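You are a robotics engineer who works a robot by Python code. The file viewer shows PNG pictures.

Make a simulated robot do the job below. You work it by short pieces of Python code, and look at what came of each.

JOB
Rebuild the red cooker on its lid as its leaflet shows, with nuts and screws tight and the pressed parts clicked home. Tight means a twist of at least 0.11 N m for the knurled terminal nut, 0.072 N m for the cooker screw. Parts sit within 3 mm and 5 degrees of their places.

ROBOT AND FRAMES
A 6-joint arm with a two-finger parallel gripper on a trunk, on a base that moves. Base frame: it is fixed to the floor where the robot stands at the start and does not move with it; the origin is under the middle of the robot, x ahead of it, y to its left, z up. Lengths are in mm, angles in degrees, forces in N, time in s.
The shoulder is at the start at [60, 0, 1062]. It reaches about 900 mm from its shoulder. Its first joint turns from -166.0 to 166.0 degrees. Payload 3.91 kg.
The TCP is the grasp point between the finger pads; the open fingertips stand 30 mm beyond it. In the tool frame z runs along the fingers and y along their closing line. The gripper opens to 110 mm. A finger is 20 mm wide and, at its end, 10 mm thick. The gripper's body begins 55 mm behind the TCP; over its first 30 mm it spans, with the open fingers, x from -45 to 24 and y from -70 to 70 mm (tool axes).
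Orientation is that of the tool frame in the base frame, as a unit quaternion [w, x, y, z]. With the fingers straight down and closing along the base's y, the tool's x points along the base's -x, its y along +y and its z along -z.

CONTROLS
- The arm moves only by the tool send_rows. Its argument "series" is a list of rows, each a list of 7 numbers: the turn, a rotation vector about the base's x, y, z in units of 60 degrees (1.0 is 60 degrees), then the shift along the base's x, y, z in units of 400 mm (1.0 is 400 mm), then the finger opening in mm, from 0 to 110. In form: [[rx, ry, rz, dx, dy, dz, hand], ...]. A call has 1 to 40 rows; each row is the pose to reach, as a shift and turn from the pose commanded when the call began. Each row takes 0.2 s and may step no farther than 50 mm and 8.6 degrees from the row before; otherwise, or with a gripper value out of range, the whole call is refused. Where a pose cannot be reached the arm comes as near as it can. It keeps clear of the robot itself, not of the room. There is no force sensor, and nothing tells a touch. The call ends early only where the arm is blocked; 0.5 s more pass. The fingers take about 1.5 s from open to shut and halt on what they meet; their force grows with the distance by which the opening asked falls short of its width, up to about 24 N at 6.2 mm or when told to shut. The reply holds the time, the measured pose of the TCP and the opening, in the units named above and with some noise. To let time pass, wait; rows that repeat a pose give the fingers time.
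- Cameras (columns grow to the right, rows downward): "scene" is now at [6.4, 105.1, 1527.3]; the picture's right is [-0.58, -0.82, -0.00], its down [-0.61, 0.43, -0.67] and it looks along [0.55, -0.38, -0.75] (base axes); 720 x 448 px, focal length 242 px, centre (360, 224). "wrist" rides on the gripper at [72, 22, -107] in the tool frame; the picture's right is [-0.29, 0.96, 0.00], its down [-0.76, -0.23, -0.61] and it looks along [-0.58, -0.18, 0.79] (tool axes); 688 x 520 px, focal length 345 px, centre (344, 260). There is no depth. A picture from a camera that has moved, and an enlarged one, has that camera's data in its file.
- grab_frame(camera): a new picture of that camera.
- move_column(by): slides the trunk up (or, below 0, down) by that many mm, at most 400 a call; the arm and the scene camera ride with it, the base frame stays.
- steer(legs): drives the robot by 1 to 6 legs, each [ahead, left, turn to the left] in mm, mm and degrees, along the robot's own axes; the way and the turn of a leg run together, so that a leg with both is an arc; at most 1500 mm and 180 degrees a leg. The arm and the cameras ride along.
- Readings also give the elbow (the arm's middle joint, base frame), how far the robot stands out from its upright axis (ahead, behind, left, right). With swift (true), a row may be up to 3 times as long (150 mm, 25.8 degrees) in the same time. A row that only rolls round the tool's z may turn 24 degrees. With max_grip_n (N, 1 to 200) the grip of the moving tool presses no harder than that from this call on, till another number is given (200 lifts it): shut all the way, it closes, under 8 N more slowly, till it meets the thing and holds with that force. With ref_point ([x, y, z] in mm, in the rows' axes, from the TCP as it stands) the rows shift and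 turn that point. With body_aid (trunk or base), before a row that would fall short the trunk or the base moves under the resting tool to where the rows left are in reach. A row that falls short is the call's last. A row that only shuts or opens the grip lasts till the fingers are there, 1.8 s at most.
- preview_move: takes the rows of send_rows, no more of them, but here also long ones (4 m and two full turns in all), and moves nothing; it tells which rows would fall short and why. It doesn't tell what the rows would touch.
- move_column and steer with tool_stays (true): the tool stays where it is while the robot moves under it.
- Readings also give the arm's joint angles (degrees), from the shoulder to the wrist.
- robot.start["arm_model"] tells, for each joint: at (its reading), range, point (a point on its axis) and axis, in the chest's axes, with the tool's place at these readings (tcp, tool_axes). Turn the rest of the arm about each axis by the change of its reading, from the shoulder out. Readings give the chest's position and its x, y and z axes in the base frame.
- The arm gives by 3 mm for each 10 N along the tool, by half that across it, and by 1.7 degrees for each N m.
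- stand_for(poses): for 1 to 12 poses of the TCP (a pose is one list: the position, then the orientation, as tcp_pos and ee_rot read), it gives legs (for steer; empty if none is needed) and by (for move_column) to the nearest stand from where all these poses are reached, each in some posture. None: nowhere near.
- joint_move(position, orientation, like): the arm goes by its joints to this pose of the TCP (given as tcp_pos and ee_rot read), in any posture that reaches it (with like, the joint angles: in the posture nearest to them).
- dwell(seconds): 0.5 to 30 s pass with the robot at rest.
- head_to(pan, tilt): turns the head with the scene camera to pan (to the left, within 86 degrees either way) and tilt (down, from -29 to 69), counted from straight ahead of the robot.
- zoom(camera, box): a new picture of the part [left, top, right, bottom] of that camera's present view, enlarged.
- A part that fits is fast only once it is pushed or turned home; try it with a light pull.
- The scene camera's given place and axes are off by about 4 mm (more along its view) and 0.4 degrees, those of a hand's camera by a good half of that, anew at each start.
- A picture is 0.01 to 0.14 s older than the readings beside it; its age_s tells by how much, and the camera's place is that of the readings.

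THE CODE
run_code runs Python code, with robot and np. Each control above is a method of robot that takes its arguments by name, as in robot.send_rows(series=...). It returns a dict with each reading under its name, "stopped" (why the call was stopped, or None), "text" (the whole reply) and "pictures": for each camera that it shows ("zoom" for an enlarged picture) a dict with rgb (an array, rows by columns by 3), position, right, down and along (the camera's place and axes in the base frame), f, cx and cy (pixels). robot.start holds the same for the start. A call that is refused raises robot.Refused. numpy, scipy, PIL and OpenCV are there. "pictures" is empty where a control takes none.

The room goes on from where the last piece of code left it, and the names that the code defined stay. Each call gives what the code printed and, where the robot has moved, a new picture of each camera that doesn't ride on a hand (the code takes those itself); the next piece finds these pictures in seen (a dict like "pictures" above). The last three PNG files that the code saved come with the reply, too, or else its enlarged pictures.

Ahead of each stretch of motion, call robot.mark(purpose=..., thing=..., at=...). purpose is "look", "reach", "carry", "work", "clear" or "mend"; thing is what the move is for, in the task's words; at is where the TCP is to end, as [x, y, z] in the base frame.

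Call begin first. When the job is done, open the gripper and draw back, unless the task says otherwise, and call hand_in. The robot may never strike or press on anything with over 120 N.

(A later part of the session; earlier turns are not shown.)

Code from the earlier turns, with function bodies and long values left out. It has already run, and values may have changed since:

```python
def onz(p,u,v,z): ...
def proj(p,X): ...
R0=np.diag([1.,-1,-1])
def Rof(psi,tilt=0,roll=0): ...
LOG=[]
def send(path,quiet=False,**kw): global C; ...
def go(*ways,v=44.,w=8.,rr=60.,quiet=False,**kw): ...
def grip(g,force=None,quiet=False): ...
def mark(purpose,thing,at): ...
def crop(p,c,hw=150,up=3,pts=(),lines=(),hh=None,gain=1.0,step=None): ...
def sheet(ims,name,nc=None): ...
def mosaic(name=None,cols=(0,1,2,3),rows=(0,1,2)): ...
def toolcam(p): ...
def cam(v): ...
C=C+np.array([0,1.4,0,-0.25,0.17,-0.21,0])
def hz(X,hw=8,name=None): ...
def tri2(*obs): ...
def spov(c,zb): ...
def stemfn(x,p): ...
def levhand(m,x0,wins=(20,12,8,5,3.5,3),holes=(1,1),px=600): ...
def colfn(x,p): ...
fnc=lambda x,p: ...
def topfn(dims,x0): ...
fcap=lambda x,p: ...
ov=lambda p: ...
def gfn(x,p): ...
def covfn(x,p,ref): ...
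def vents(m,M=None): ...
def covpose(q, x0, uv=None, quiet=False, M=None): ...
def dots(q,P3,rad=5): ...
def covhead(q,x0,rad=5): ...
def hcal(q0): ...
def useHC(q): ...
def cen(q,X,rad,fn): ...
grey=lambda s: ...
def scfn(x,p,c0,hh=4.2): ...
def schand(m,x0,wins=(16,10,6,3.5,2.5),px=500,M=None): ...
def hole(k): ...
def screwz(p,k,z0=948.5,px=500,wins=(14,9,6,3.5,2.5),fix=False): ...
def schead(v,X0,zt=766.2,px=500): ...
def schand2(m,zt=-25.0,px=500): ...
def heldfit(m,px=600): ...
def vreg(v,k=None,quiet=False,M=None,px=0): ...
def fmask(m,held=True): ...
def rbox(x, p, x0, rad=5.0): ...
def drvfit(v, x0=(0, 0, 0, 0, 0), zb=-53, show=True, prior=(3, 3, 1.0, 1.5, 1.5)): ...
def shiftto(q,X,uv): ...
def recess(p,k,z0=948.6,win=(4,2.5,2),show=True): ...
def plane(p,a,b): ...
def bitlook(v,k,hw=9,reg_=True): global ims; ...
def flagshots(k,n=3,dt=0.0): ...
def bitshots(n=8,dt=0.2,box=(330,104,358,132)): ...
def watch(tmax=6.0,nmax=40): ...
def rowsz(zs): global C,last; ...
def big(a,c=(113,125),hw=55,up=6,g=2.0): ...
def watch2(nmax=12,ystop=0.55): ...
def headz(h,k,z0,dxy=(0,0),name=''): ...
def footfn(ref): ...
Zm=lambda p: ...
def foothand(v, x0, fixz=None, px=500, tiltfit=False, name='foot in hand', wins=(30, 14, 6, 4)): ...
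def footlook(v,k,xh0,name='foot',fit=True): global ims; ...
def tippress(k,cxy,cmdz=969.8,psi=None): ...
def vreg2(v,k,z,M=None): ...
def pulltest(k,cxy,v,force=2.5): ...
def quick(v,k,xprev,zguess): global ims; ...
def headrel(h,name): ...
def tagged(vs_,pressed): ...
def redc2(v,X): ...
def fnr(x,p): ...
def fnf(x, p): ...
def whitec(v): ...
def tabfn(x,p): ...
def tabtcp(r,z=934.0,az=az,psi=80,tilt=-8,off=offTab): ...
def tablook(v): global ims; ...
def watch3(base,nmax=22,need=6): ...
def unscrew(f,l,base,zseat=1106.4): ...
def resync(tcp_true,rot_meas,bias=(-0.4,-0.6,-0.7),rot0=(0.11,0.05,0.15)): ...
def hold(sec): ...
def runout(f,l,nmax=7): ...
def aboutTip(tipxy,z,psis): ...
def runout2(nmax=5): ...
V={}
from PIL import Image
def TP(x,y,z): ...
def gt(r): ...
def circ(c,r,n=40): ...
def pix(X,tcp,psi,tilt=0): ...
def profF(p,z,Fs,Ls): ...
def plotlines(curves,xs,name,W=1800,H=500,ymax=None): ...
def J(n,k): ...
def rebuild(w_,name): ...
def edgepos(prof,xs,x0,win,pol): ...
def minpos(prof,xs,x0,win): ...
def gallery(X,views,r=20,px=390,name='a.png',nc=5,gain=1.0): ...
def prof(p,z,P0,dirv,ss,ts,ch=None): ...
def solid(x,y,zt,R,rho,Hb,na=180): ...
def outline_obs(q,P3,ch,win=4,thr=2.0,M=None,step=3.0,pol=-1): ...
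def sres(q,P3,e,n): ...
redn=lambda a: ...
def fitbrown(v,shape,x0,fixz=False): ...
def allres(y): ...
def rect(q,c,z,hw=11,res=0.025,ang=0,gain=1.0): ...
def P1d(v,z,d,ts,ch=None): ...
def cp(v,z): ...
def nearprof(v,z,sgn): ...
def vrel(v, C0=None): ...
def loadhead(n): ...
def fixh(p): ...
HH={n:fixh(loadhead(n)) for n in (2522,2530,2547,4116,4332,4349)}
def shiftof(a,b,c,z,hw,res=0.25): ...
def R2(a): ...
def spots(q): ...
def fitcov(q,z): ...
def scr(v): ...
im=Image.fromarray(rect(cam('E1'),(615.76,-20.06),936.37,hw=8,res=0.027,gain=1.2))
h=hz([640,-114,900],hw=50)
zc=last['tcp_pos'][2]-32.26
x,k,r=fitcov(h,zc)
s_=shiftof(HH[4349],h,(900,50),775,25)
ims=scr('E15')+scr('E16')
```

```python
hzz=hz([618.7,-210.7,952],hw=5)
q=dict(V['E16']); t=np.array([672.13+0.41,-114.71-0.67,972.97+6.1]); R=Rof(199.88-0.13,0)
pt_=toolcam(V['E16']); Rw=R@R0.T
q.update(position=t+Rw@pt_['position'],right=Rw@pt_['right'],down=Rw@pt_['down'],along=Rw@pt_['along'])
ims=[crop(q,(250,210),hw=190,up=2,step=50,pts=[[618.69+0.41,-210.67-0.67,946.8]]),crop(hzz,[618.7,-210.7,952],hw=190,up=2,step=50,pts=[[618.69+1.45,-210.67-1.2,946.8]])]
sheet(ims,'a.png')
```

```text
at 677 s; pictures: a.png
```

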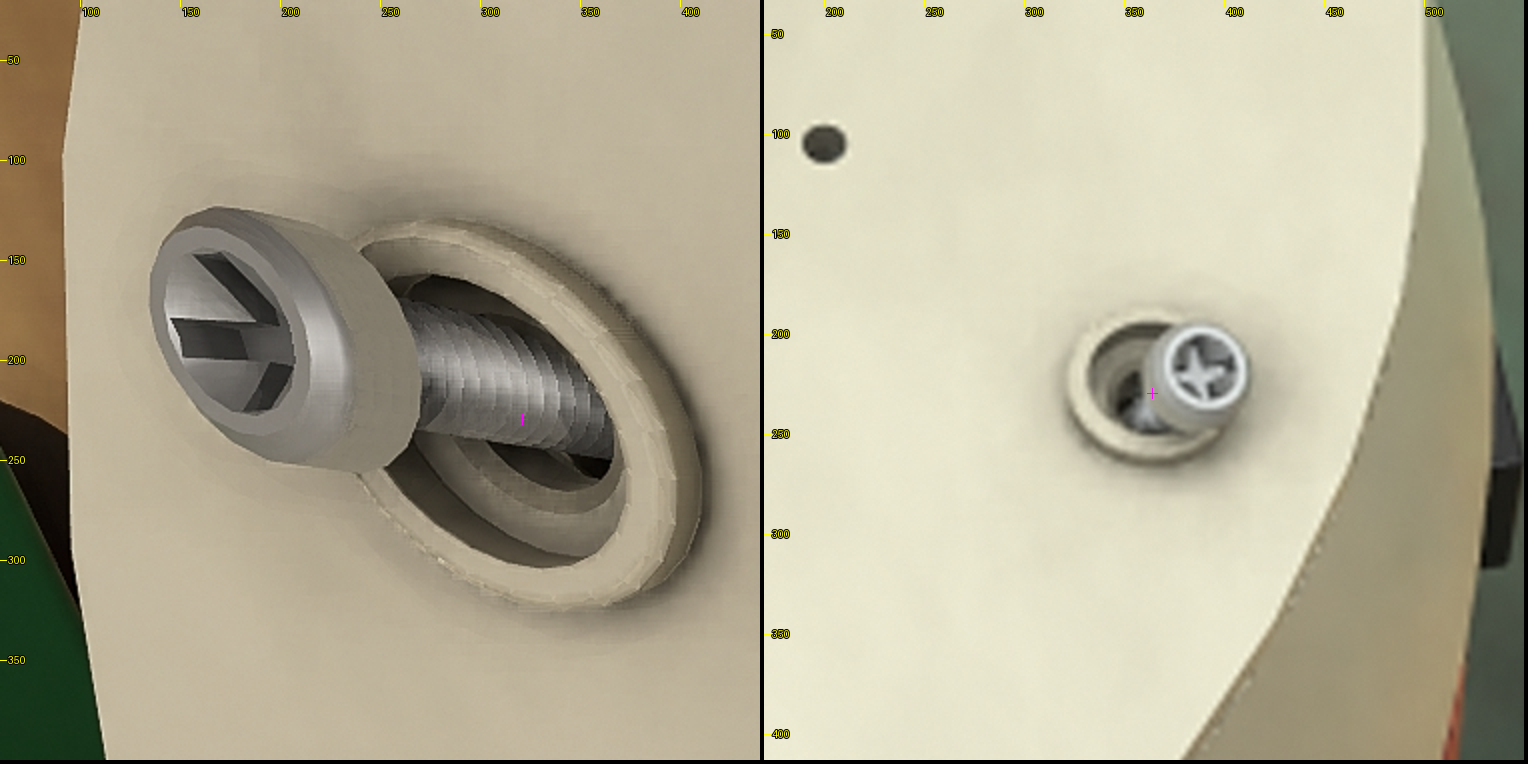

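```python
cw=onz(q,319,224,949.3); ch_=onz(hzz,360.5,222.5,949.3); print(cw,ch_)
hz2=dict(hzz); hz2['position']=hzz['position']+(cw-ch_)
Xh=tri2((q,(178,185)),(hz2,(390,218))) if False else None
def tri(obs):
    A=np.zeros((3,3)); b=np.zeros(3)
    for p,(u,v) in obs:
        d=p['along']+p['right']*(u-p['cx'])/p['f']+p['down']*(v-p['cy'])/p['f']; d/=np.linalg.norm(d); M=np.eye(3)-np.outer(d,d); A+=M; b+=M@p['position']
    X=np.linalg.solve(A,b); return X,[np.round(proj(p,X)-uv,1) for p,uv in obs]
X,e=tri([(q,(179,185)),(hz2,(390,218))]); print(X,e,X-cw)
```

```text
[ 618.26 -209.73  949.3 ] [ 620.27 -211.11  949.3 ]
[ 614.39 -213.97  957.62] [array([ 2.7, -5.4]), array([ 1.1, -2.6])] [-3.87 -4.25  8.32]
at 677 s; pictures: none, as the robot has not moved
```

```python
go(dict(f=671.8,l=-115.4,z=977.3,v=0.8),dict(f=671.8,z=974.8,v=0.9))
mosaic('E17')
h=hz([640,-114,900],hw=50)
zc=last['tcp_pos'][2]-32.26
x,k,r=fitcov(h,zc); s_=shiftof(HH[4349],h,(900,50),775,25); print(zc,np.round(x,2),np.round(x-[673.2,-115.3,0.81]-np.r_[s_[0],0],2),s_)
r=vrel('E17',[672.15,-114.7,971.5,200,0,0,0])
def scr(v):
    p=toolcam(V[v]); return [crop(p,c,hw=190,up=1,step=100) for c in ((260,220),(2470,310))]
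ims=scr('E16')+scr('E17'); sheet(ims,'a.png',2)
```

```text
t 678.3 cmd [ 671.8  -115.4   974.8   199.85    0.      0.      0.  ] | err [-0.74 -1.6  -0.5 ] rot [-0.16 -0.2  -0.19] | w 43.1 | j [-27.1, 22.0, 0.0, 106.0, -0.3, 51.9, 8.1] | trunk 88.0 | stop None
942.04 [ 672.35 -116.54    0.73] [-0.93 -1.24 -0.08] (array([ 0.08, -0.  ]), np.float32(0.9593531))
E17 tcp [ 672.15 -114.75  973.01] true-cmd [-0.   -0.05  1.51] rot [ 0.03  0.08 -0.13] vents 25 collar 0 0.00 rim 75 0.96
at 678 s; pictures: scene, a.png
```

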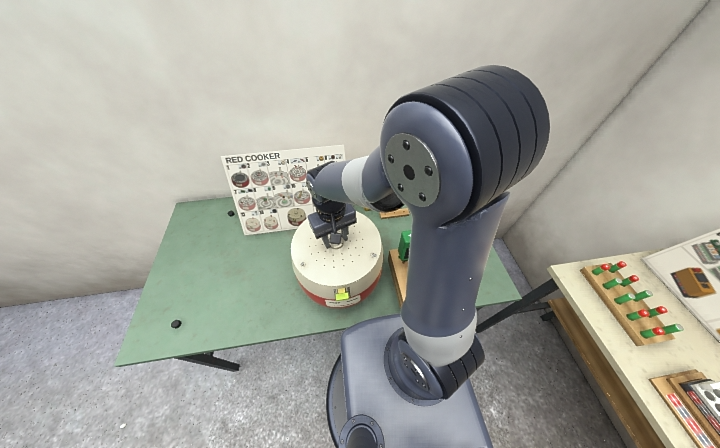

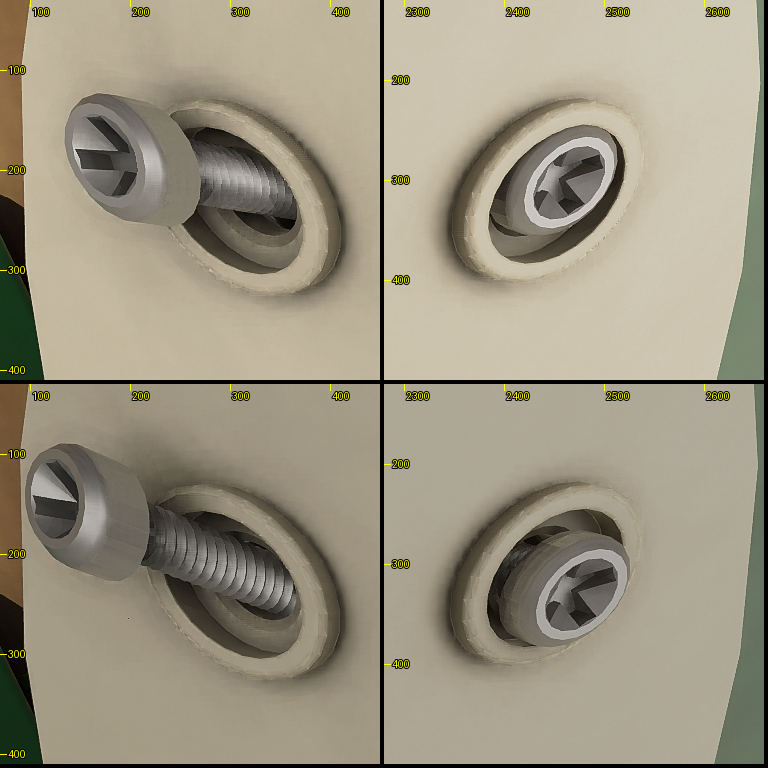

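```python
go(dict(f=672.9,l=-114.5,z=977.8,v=0.9))
mosaic('E18')
h=hz([640,-114,900],hw=50)
zc=last['tcp_pos'][2]-32.26
x,k,r=fitcov(h,zc); s_=shiftof(HH[4349],h,(900,50),775,25); print(zc,np.round(x,2),np.round(x-[673.2,-115.3,0.81]-np.r_[s_[0],0],2),s_)
r=vrel('E18',[672.15,-114.7,971.5,200,0,0,0])
ims=scr('E17')+scr('E18'); sheet(ims,'a.png',2)
```

```text
t 679.7 cmd [ 672.9  -114.5   977.8   199.85    0.      0.      0.  ] | err [-1.1  -0.21  0.9 ] rot [-0.32 -0.14 -0.3 ] | w 43.1 | j [-27.3, 21.9, 0.0, 105.5, -0.4, 52.7, 8.3] | trunk 88.0 | stop None
946.44 [ 672.24 -115.88    0.82] [-0.97 -0.57  0.01] (array([ 0.01, -0.02]), np.float32(0.98521835))
E18 tcp [ 672.15 -114.75  973.01] true-cmd [-0.   -0.05  1.51] rot [ 0.04  0.08 -0.13] vents 25 collar 0 0.00 rim 75 1.02
at 680 s; pictures: scene, a.png
```

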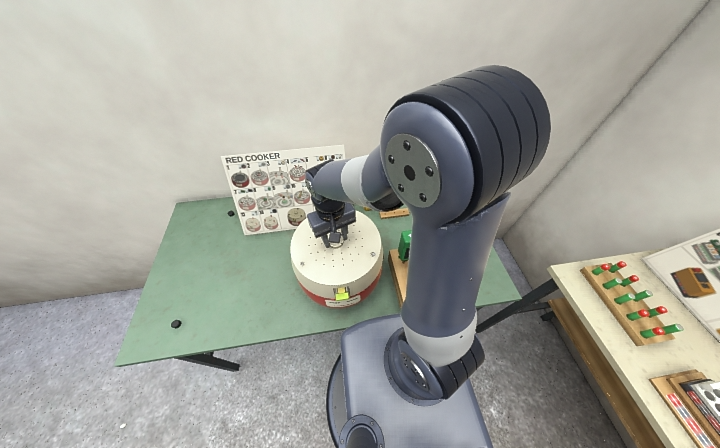

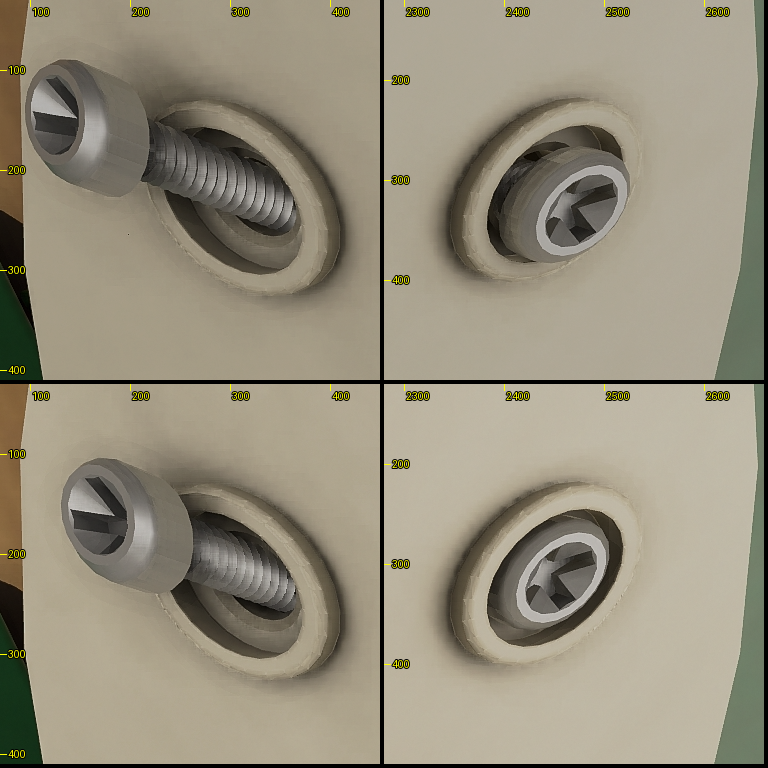

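```python
hzz=hz([618.7,-210.7,952],hw=5)
def wcam(v,off,dz,yaw=0):
    q=dict(V[v]); t=np.array([672.15+off[0],-114.75+off[1],973.0+dz]); R=Rof(199.87+yaw,0); pt_=toolcam(V[v]); Rw=R@R0.T
    q.update(position=t+Rw@pt_['position'],right=Rw@pt_['right'],down=Rw@pt_['down'],along=Rw@pt_['along']); return q
q=wcam('E18',(0,0),0)
H2=np.array([618.69,-210.67])
ims=[crop(q,(260,200),hw=160,up=3,step=50,lines=[circ([*H2,943.2],5.57),circ([*H2,939.7],3.6)]),crop(hzz,[618.7,-210.7,952],hw=80,up=6,step=20)]
sheet(ims,'a.png')
```

```text
at 680 s; pictures: a.png
```

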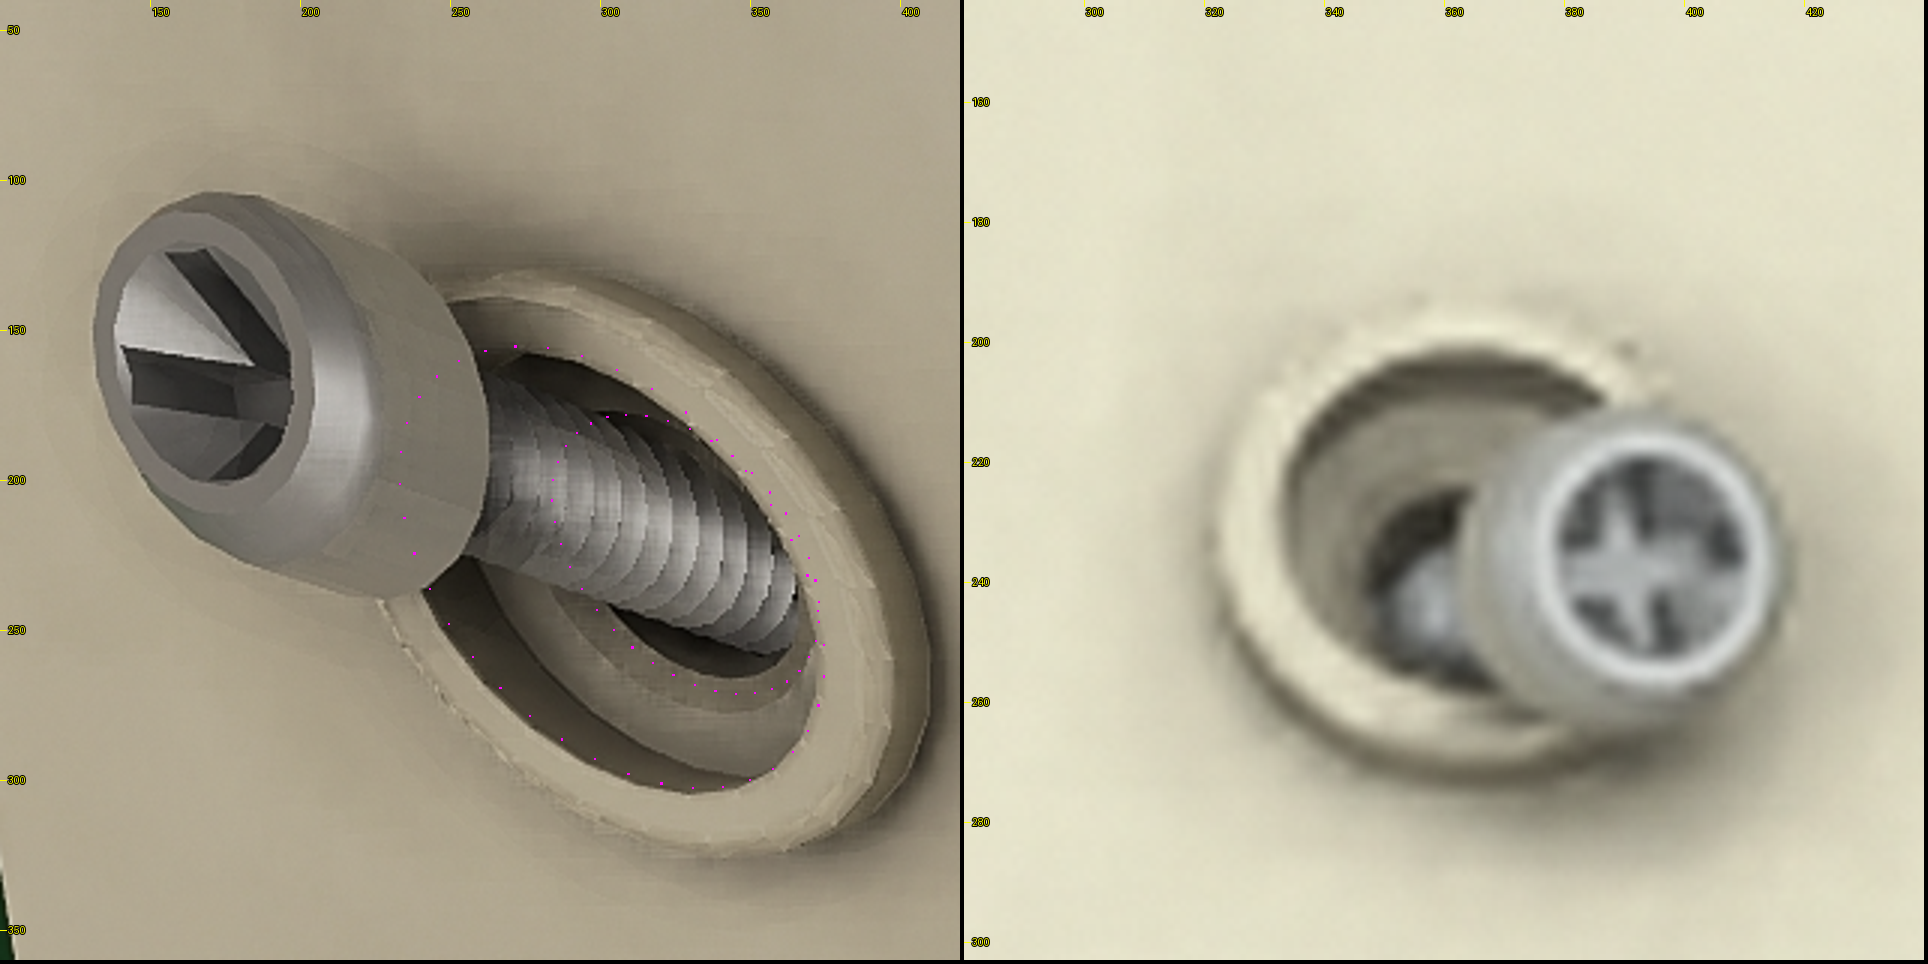

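```python
def headpos(q,hq,uvw,uvh,uvc):
    c=onz(hq,*uvc,943.2); h2=dict(hq); h2['position']=hq['position']+(np.r_[H2,943.2]-c)
    return tri([(q,uvw),(h2,uvh)]),h2
(X,e),h2=headpos(q,hzz,(168,161),(395.5,235.5),(362.5,229.5)); print(X,e)
# axis: shank centre line in wrist picture passes (300,207.5)->(350,228); shank centre in head picture near (361,245)
def rayd(p,u,v):
    d=p['along']+p['right']*(u-p['cx'])/p['f']+p['down']*(v-p['cy'])/p['f']; return d/np.linalg.norm(d)
n1=np.cross(rayd(q,168,161),rayd(q,340,223)); n2=np.cross(rayd(h2,395.5,235.5),rayd(h2,362,245))
ax=np.cross(n1,n2); ax/=np.linalg.norm(ax); ax*=np.sign(ax[2]); print(ax,np.degrees(np.arccos(ax[2])))
for L_ in (17,19,21,23): print(L_,np.round(X-ax*L_-np.r_[H2,0]+[0,0,5.7],2))
print(headpos(q,hzz,(168,161),(395.5,235.5),(362.5,229.5))[0][0]-np.r_[H2,0])
```

```text
[ 613.15 -215.16  949.92] [array([-0.2, -0.2]), array([ 0.2, -0.2])]
[-0.39 -0.3   0.87] 29.57277807149958
17 [  1.17   0.55 940.84]
19 [  1.96   1.14 939.1 ]
21 [  2.75   1.74 937.36]
23 [  3.54   2.33 935.62]
[ -5.54  -4.49 949.92]
at 680 s; pictures: none, as the robot has not moved
```

```python
go(dict(f=673.4,l=-114.3,z=976.5,v=1.0),dict(z=972.0,v=1.2))
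mosaic('E19')
h=hz([640,-114,900],hw=50)
zc=940.7
x,k,r=fitcov(h,zc); s_=shiftof(HH[4349],h,(900,50),775,25); print(last['tcp_pos'][2],np.round(x,2),np.round(x-[673.2,-115.3,0.81]-np.r_[s_[0],0],2),s_)
r=vrel('E19',[672.15,-114.7,971.5,200,0,0,0])
ims=scr('E18')+scr('E19'); sheet(ims,'a.png',2)
```

```text
t 681.3 cmd [ 673.4  -114.3   972.    199.85    0.      0.      0.  ] | err [-0.57 -0.67  0.9 ] rot [ 0.11  0.05 -0.3 ] | w 43.2 | j [-26.9, 22.6, 0.0, 105.6, 0.2, 51.8, 7.6] | trunk 88.0 | stop None
972.9 [ 673.74 -115.47    0.68] [ 0.39 -0.22 -0.13] (array([0.16, 0.04]), np.float32(0.96435165))
E19 tcp [ 672.13 -114.75  973.  ] true-cmd [-0.02 -0.05  1.5 ] rot [ 0.04  0.03 -0.14] vents 25 collar 0 0.00 rim 76 0.98
at 681 s; pictures: scene, a.png
```

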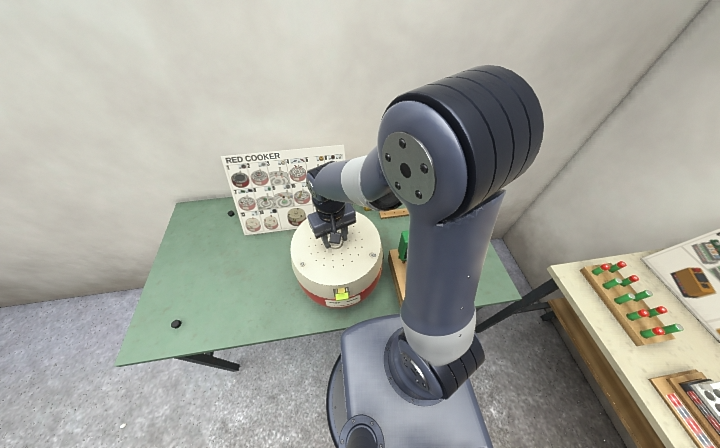

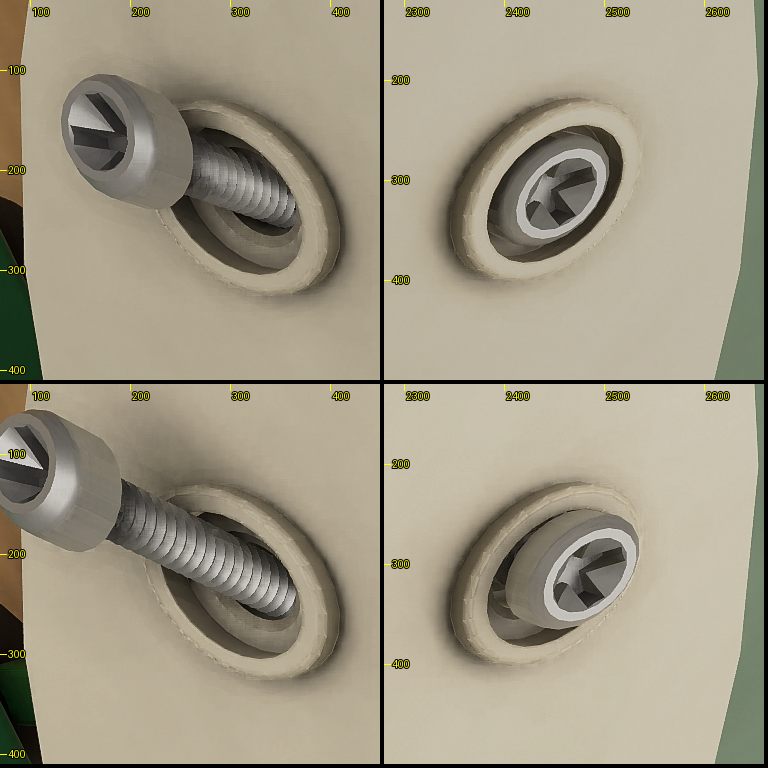

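```python
hzz=hz([616,-213,950],hw=5)
q=wcam('E19',(0,0),0)
ims=[crop(q,(220,180),hw=190,up=2,step=50,lines=[circ([*H2,943.2],5.57),circ([*H2,939.7],3.6)]),crop(hzz,[616,-213,950],hw=95,up=4,step=20)]
sheet(ims,'a.png')
```

```text
at 681 s; pictures: a.png
```

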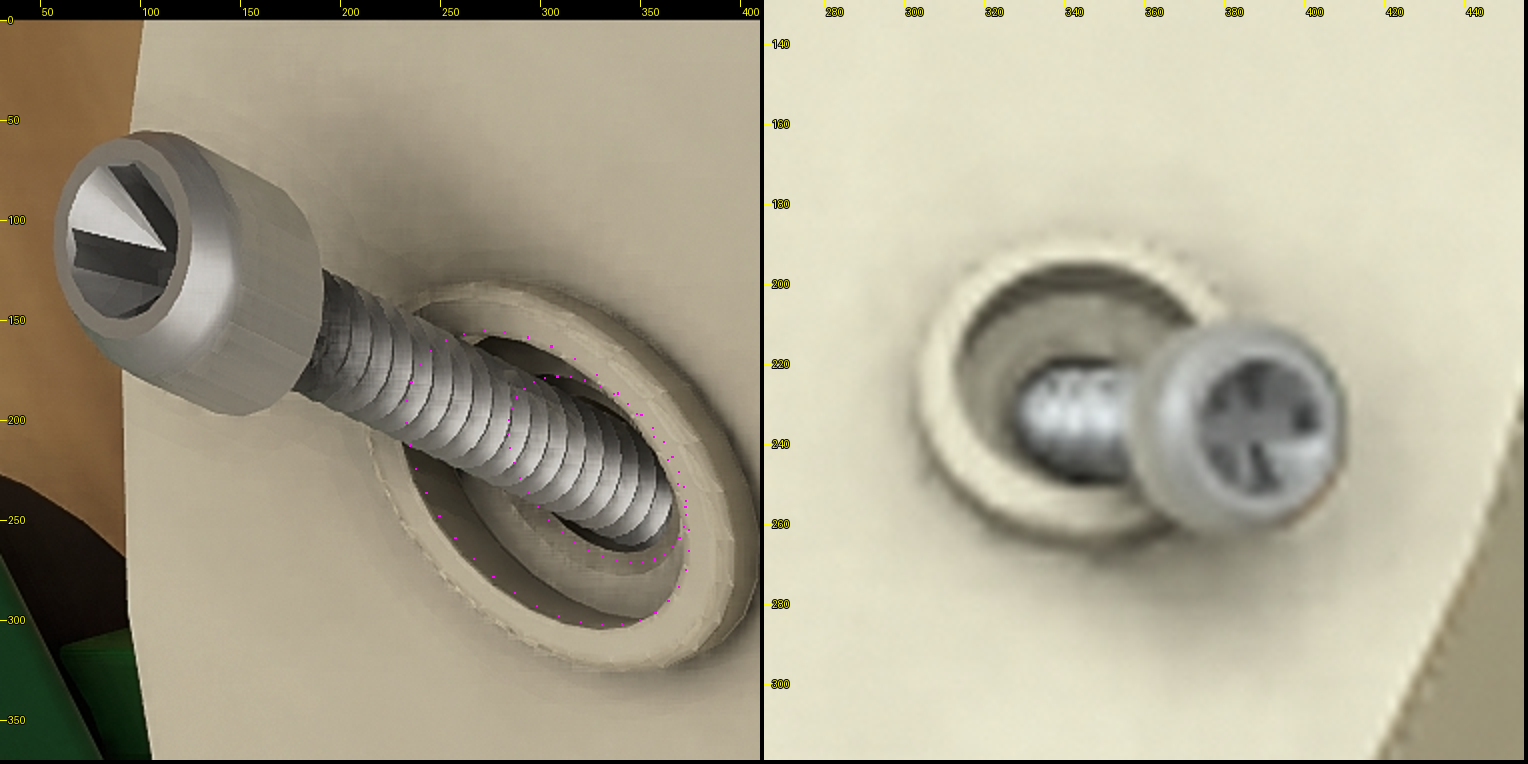

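```python
(X,e),h2=headpos(q,hzz,(91,109),(388.5,235.5),(343.5,226.5)); print(X-np.r_[H2,0],e)
n1=np.cross(rayd(q,91,109),rayd(q,330,226)); n2=np.cross(rayd(h2,388.5,235.5),rayd(h2,340,233.5))
ax=np.cross(n1,n2); ax/=np.linalg.norm(ax); ax*=np.sign(ax[2]); print(ax,np.degrees(np.arccos(ax[2])),np.degrees(np.arctan2(ax[1],ax[0])))
for L_ in (19,21,23): print(L_,np.round(X-ax*L_-np.r_[H2,0],2))
```

```text
[ -9.05  -5.6  954.52] [array([-1.9,  2.9]), array([-0.7,  1.7])]
[-0.51 -0.3   0.81] 35.94595249107525 -149.6026234084005
19 [  0.57   0.04 939.14]
21 [  1.59   0.63 937.52]
23 [  2.6    1.23 935.9 ]
at 681 s; pictures: none, as the robot has not moved
```

```python
grip(56,quiet=True)
ul=np.array([np.cos(np.radians(211)),np.sin(np.radians(211))]); tg=H2+np.array([0.3,-0.1])-0.8*ul
mark('mend','cooker screw, set upright in its hole',[tg[0],tg[1],977.5])
go(dict(z=1000,v=16),dict(f=tg[0]+8,l=tg[1]+14,z=1008,psi=127,g=38,v=26),dict(f=tg[0],l=tg[1],z=996,psi=121,v=8),rr=12)
mosaic('E20'); r=vreg('E20')
h=hz([700,-114,940],hw=45)
Image.fromarray(V['E20']['rgb']).resize((1376,780)).save('w.png')
Image.fromarray(h['rgb']).resize((1440,896)).save('h.png')
```

```text
t 685.7 cmd [ 619.68 -210.36  996.    121.      0.      0.     38.  ] | err [ 0.45 -1.84  0.7 ] rot [-0.14 -0.08 -0.11] | w 37.6 | j [-14.2, 8.0, 0.0, 118.6, -0.1, 53.3, 73.7] | trunk 88.0 | stop None
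E20 tcp [ 618.64 -211.07  996.84] true-cmd [-1.04 -0.71  0.84] rot [-0.1   0.04  0.2 ] vents 17 collar 28 0.27 rim 73 0.83
at 686 s; pictures: scene, w.png, h.png
```

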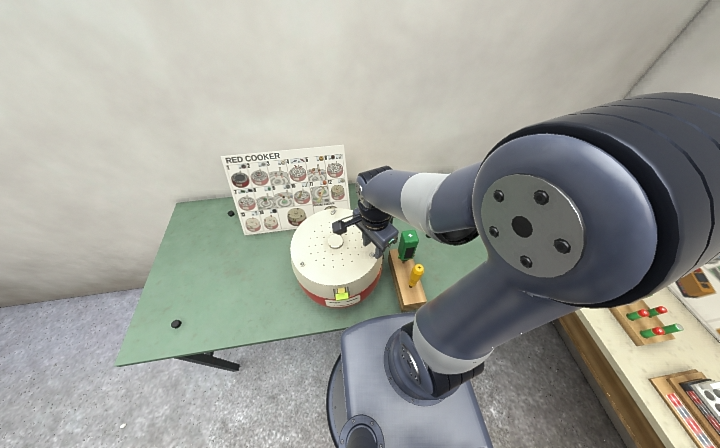

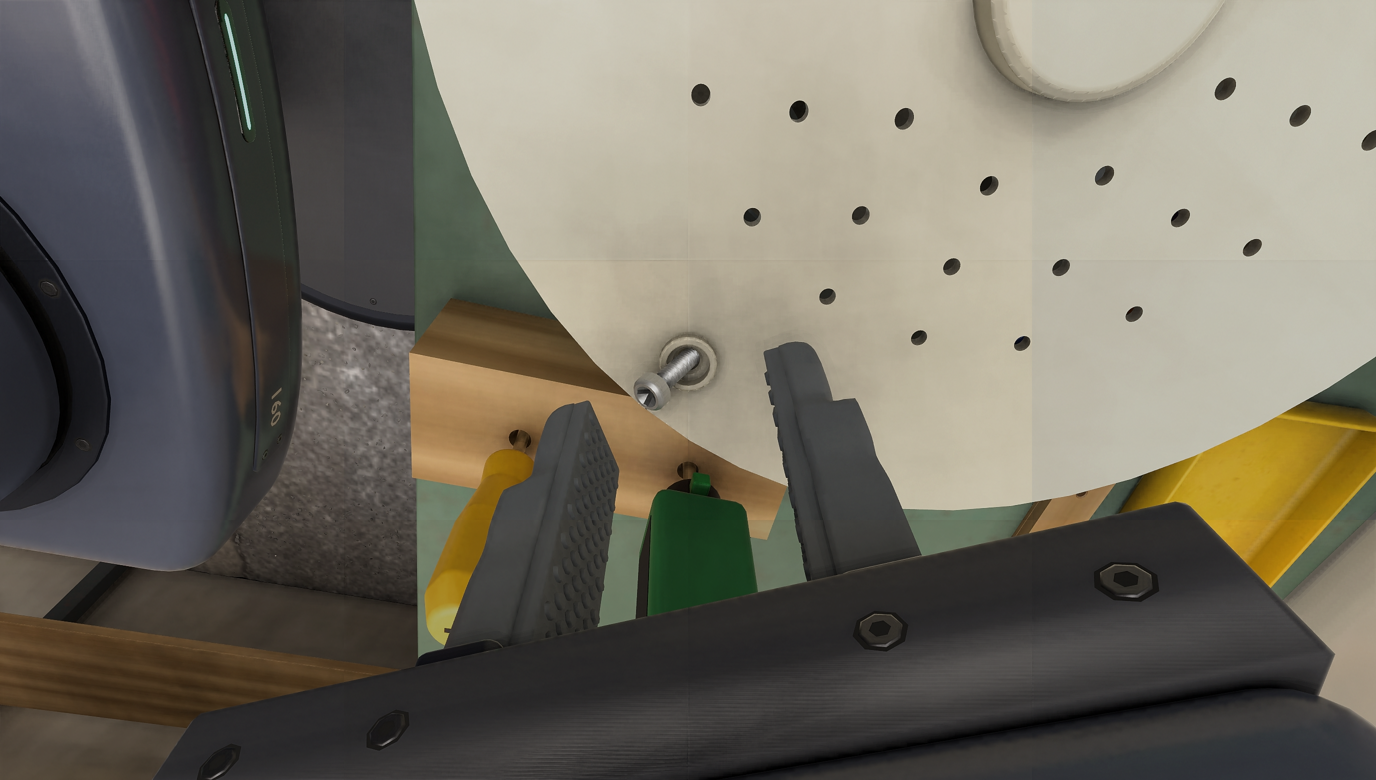

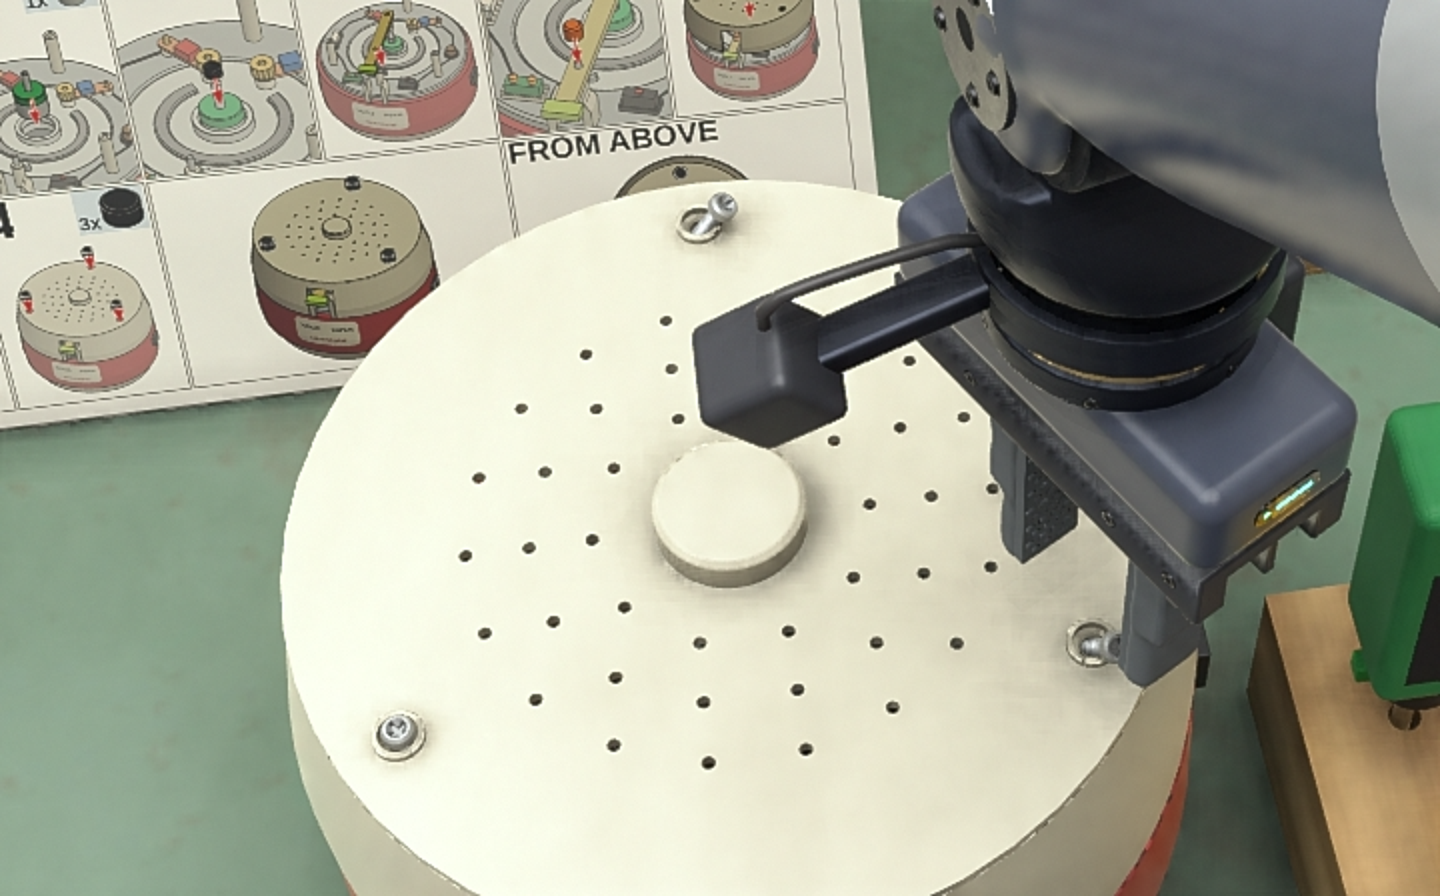

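```python
go(dict(f=620.0,l=-210.0,z=977.5,v=6))
mosaic('E21'); r=vreg('E21')
sheet([crop(V['E21'],(1376,800),hw=330,up=1,step=100)],'a.png')
```

```text
t 687.0 cmd [ 620.  -210.   977.5  121.     0.     0.    38. ] | err [-1.27 -0.55  1.3 ] rot [-0.11  0.03 -0.11] | w 37.6 | j [-14.5, 10.6, 0.0, 120.2, -0.1, 49.2, 74.0] | trunk 88.0 | stop None
E21 tcp [ 617.89 -209.87  977.81] true-cmd [-2.11  0.13  0.31] rot [-0.17  0.05  0.23] vents 15 collar 28 0.25 rim 47 0.95
at 687 s; pictures: scene, a.png
```

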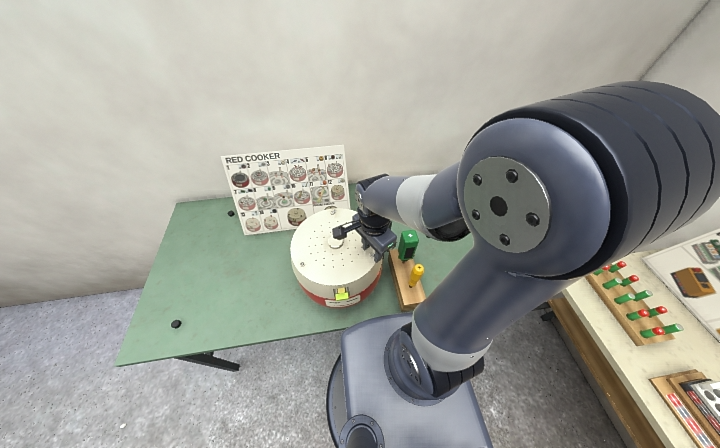

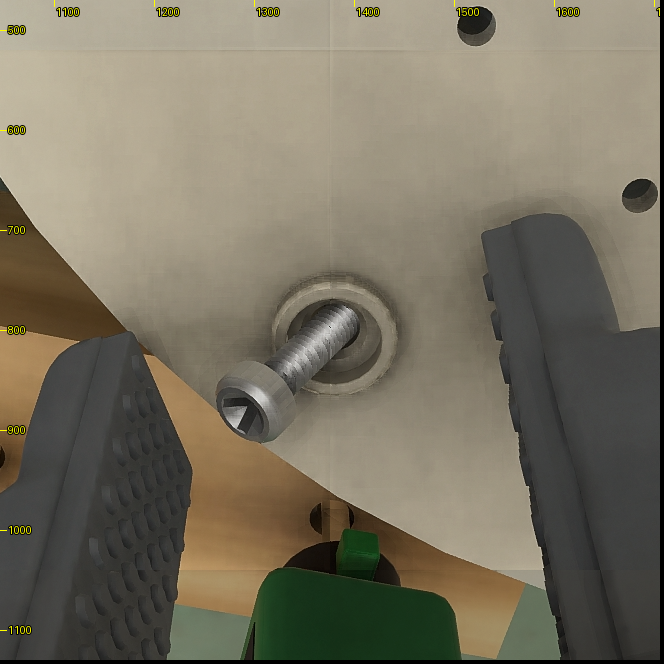

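```python
path=[]
for i,g in enumerate((33,29.5,26,22.5,19,15,11)):
    c=C.copy(); c[0]+=0.9*min(1,(i+1)/3); c[1]+=0.3*min(1,(i+1)/3); c[6]=g; path.append(c)
send(path,max_grip_n=5)
mosaic('E22'); r=vreg('E22')
hzz=hz([618.7,-210.7,950],hw=6)
sheet([crop(V['E22'],(1376,820),hw=165,up=2,step=100,gain=1.3),Image.fromarray(hzz['rgb']).resize((1060,660))],'a.png',2)
```

```text
t 689.5 cmd [ 620.9 -209.7  977.5  121.     0.     0.    11. ] | err [-1.23 -0.94  0.8 ] rot [ 0.17  0.19 -0.11] | w 13.3 | j [-14.1, 10.8, 0.0, 119.9, 0.2, 49.3, 73.4] | trunk 88.0 | stop None
E22 tcp [ 619.46 -210.23  977.87] true-cmd [-1.44 -0.53  0.37] rot [0.07 0.11 0.24] vents 15 collar 19 0.26 rim 35 1.01
at 690 s; pictures: scene
```

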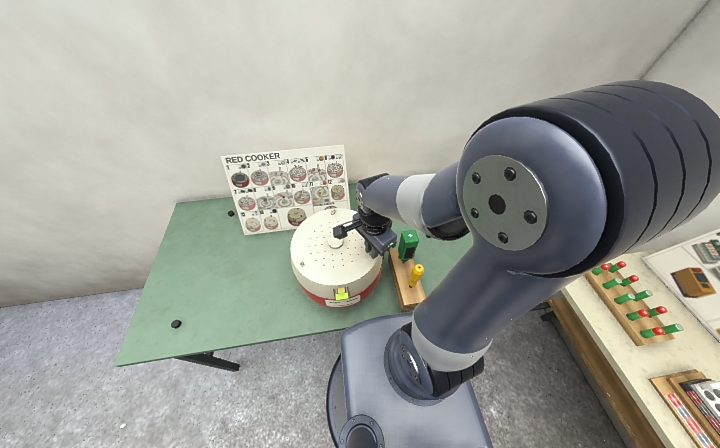

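```python
sheet([crop(V['E22'],(1376,820),hw=165,up=2,step=100,gain=1.3),Image.fromarray(hzz['rgb']).resize((900,560))],'a.png',2)
```

```text
at 690 s; pictures: a.png
```

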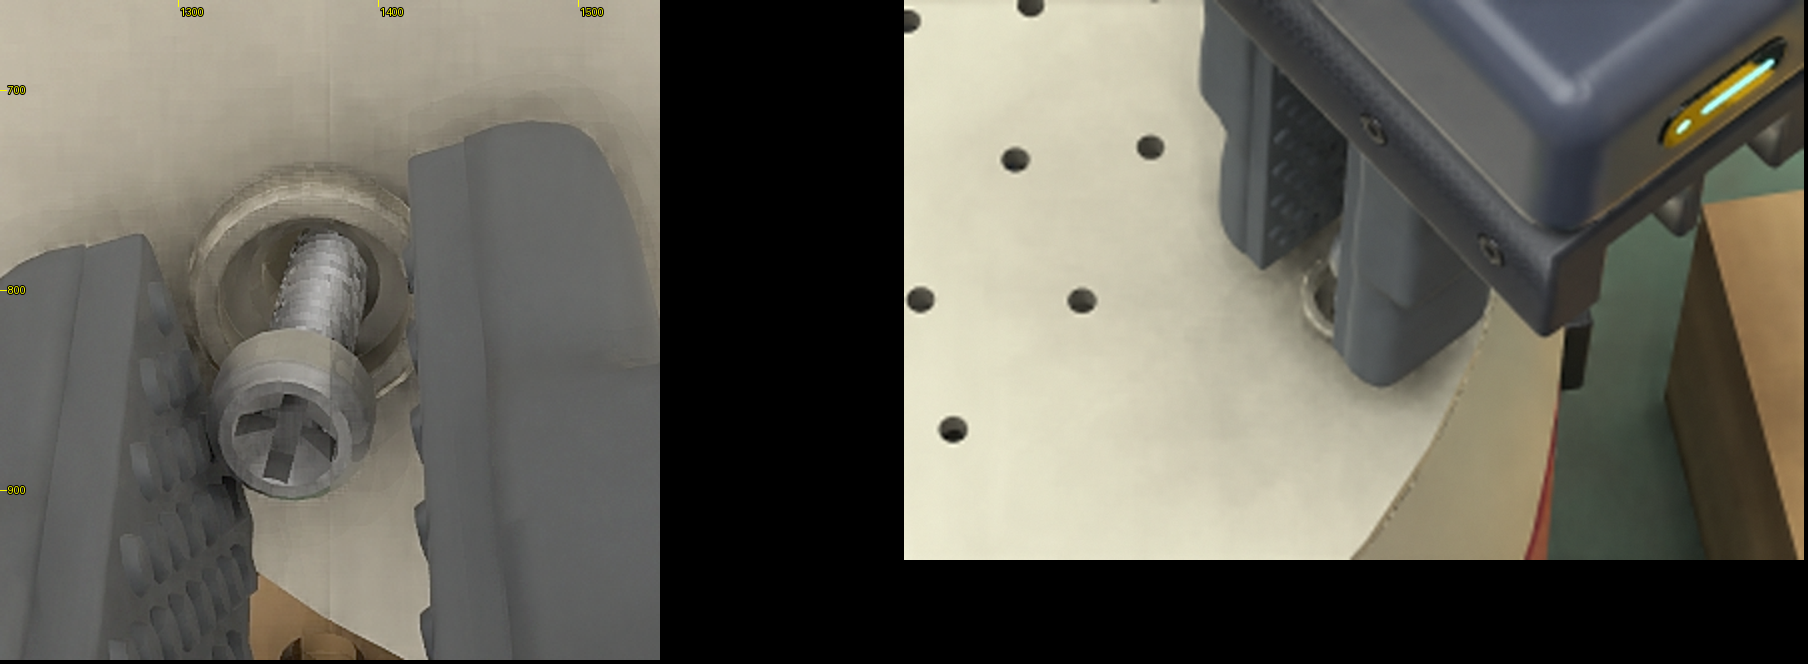

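```python
print(type(r), r.keys() if isinstance(r,dict) else r)
q=cam('E22') if not isinstance(r,dict) else r
print(q['tcp'])
for z in (956.5,957.4): print(z,np.round(onz(q,1352.5,874,z)-np.r_[H2,0],2))
print(np.round(onz(q,1374,790,939.0)-np.r_[H2,0],2))
sheet([crop(q,(1366,830),hw=100,up=5,step=20,gain=1.3,lines=[circ([*H2,957.2],3.3),circ([*H2,939.1],3.25),circ([*H2,943.2],5.57)])],'a.png')
```

```text
<class 'dict'> dict_keys(['position', 'right', 'down', 'along', 'f', 'cx', 'cy', 'age_s', 'rgb', 'C', 'read', 'tcp', 'R', 'rot'])
[ 619.46 -210.23  977.87]
956.5 [ -1.23  -1.62 956.5 ]
957.4 [ -1.34  -1.1  957.4 ]
[  0.75   0.08 939.  ]
at 690 s; pictures: a.png
```

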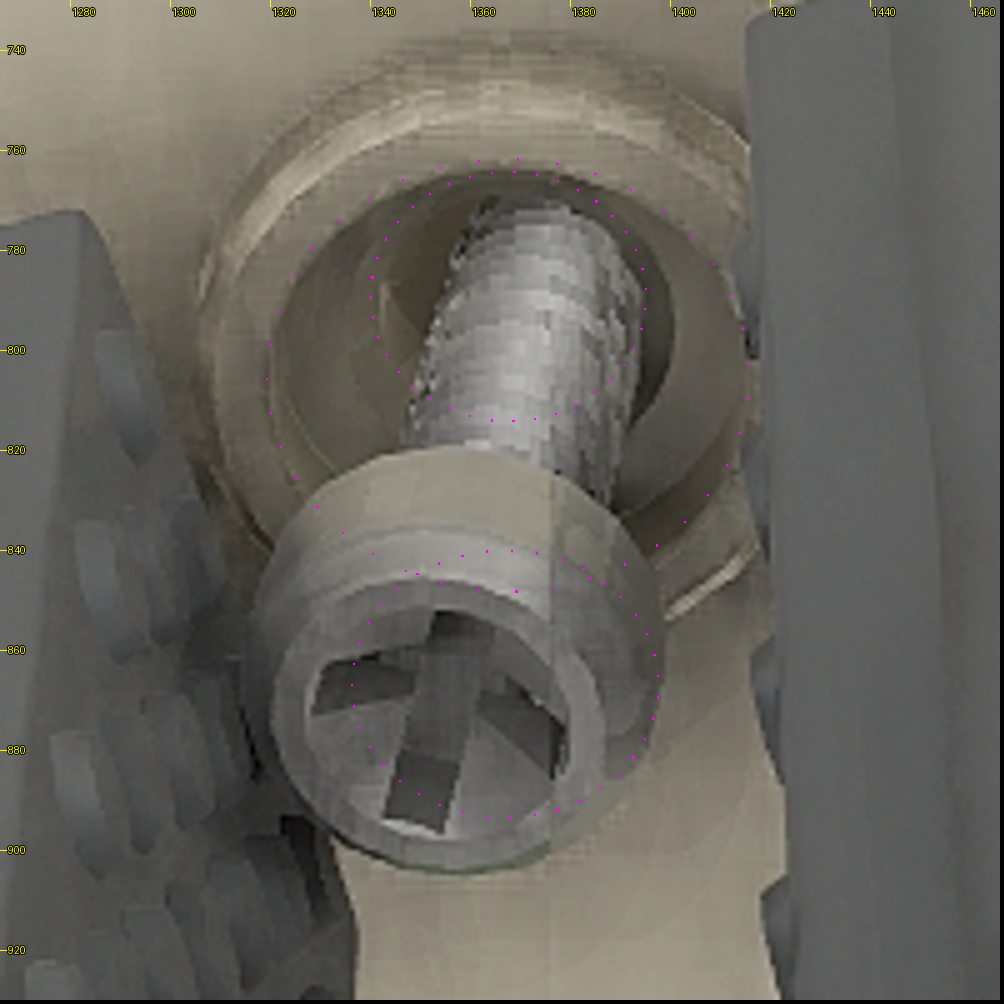

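```python
grip(0,force=12)
go(dict(f=C[0]-1.6,l=C[1]-0.2,z=978.2,v=0.8))
mosaic('E23'); q=vreg('E23')
sheet([crop(q,(1366,830),hw=100,up=4,step=20,gain=1.3,lines=[circ([*H2,957.2],3.6),circ([*H2,939.1],3.25),circ([*H2,943.2],5.57)])],'a.png')
```

```text
t 690.3 cmd [ 620.9 -209.7  977.5  121.     0.     0.     0. ] | err [-1.19 -1.47  0.7 ] rot [ 0.14  0.08 -0.03] | w 8.2 | j [-14.0, 10.9, 0.0, 119.9, 0.2, 49.3, 73.3] | trunk 88.0 | stop None
t 691.3 cmd [ 619.3 -209.9  978.2  121.     0.     0.     0. ] | err [-1.06 -1.91 -0.2 ] rot [ 0.14  0.08 -0.03] | w 8.2 | j [-14.2, 10.4, 0.0, 120.2, 0.2, 49.4, 73.5] | trunk 88.0 | stop None
E23 tcp [ 617.44 -210.57  978.6 ] true-cmd [-1.86 -0.67  0.4 ] rot [0.03 0.09 0.25] vents 16 collar 10 0.35 rim 36 0.85
at 691 s; pictures: scene, a.png
```

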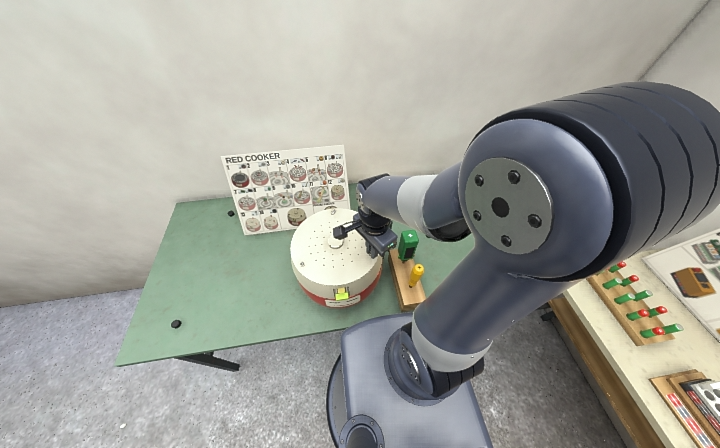

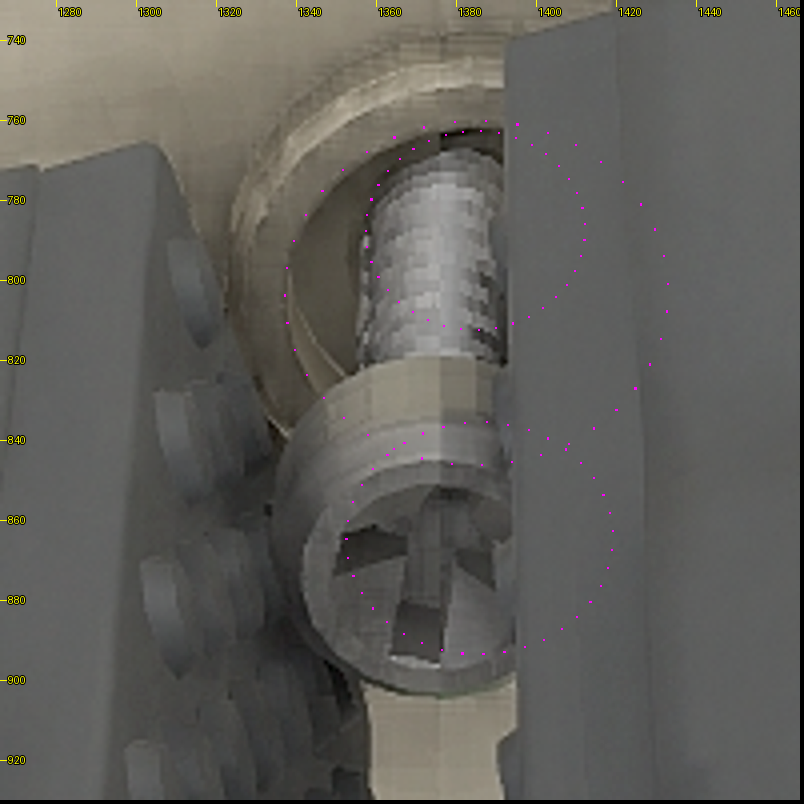

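```python
go(dict(f=C[0]+0.8,z=977.6,v=0.8),dict(z=974.4,v=1.1))
mosaic('E24'); q=vreg('E24')
sheet([crop(q,(1366,830),hw=100,up=4,step=20,gain=1.3,lines=[circ([*H2,953.5],3.6),circ([*H2,939.1],3.25),circ([*H2,943.2],5.57)])],'a.png')
```

```text
t 692.7 cmd [ 620.1 -209.9  974.4  121.     0.     0.     0. ] | err [-1.33 -0.74  0.6 ] rot [-0.05  0.25 -0.11] | w 8.2 | j [-14.3, 11.2, 0.0, 120.2, 0.1, 48.7, 73.6] | trunk 88.0 | stop None
E24 tcp [ 618.37 -210.59  974.65] true-cmd [-1.73 -0.69  0.25] rot [-0.09  0.16  0.25] vents 15 collar 8 0.25 rim 29 0.48
at 693 s; pictures: scene, a.png
```

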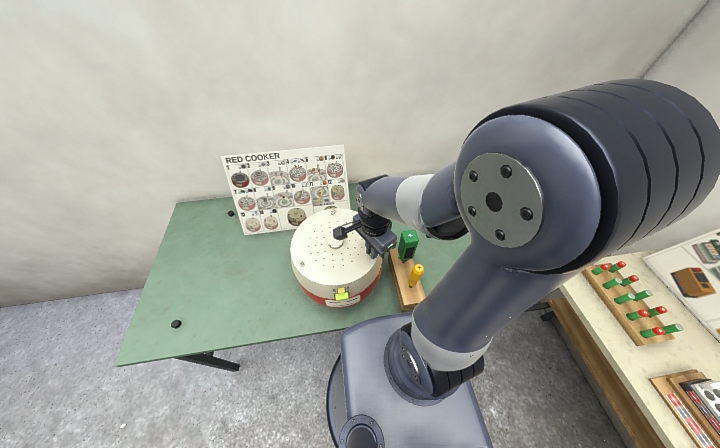

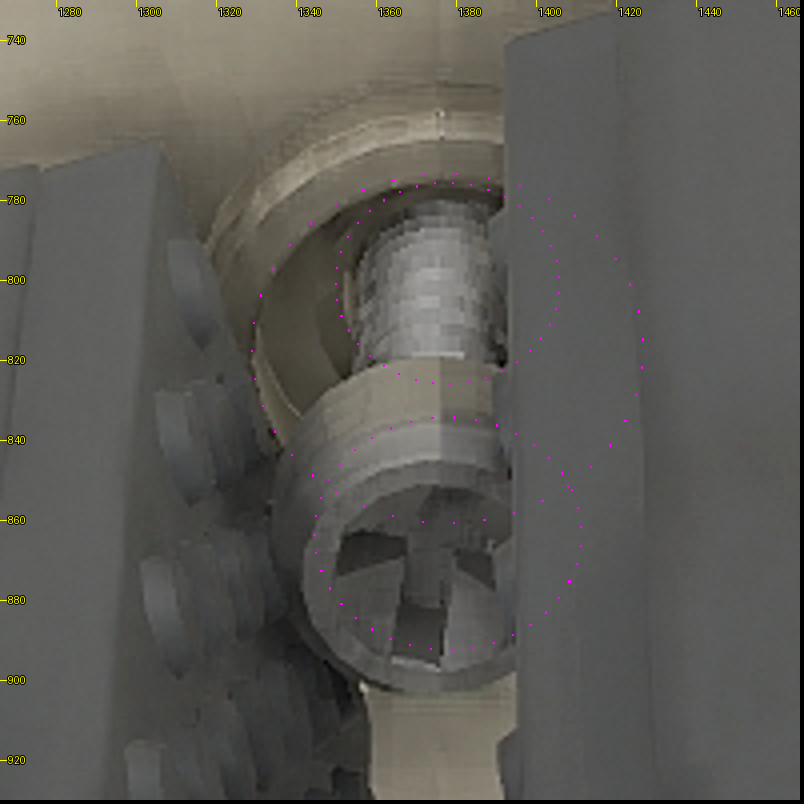

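```python
grip(20,force=200)
mosaic('E25'); q=vreg('E25')
hzz=hz([781,-114,948],hw=5)
sheet([crop(q,(1366,830),hw=100,up=3,step=20,gain=1.3,lines=[circ([*H2,948.6],3.6)]),crop(hzz,[781,-114,948],hw=100,up=3,step=20)],'a.png')
```

```text
t 693.2 cmd [ 620.1 -209.9  974.4  121.     0.     0.    20. ] | err [0.18 0.25 0.  ] rot [-0.05  0.25 -0.03] | w 20.0 | j [-14.4, 11.3, 0.0, 120.2, 0.0, 48.7, 73.7] | trunk 88.0 | stop None
E25 tcp [ 618.7  -209.82  974.52] true-cmd [-1.4   0.08  0.12] rot [-0.15  0.21  0.26] vents 15 collar 30 0.24 rim 31 1.28
at 693 s; pictures: scene, a.png
```

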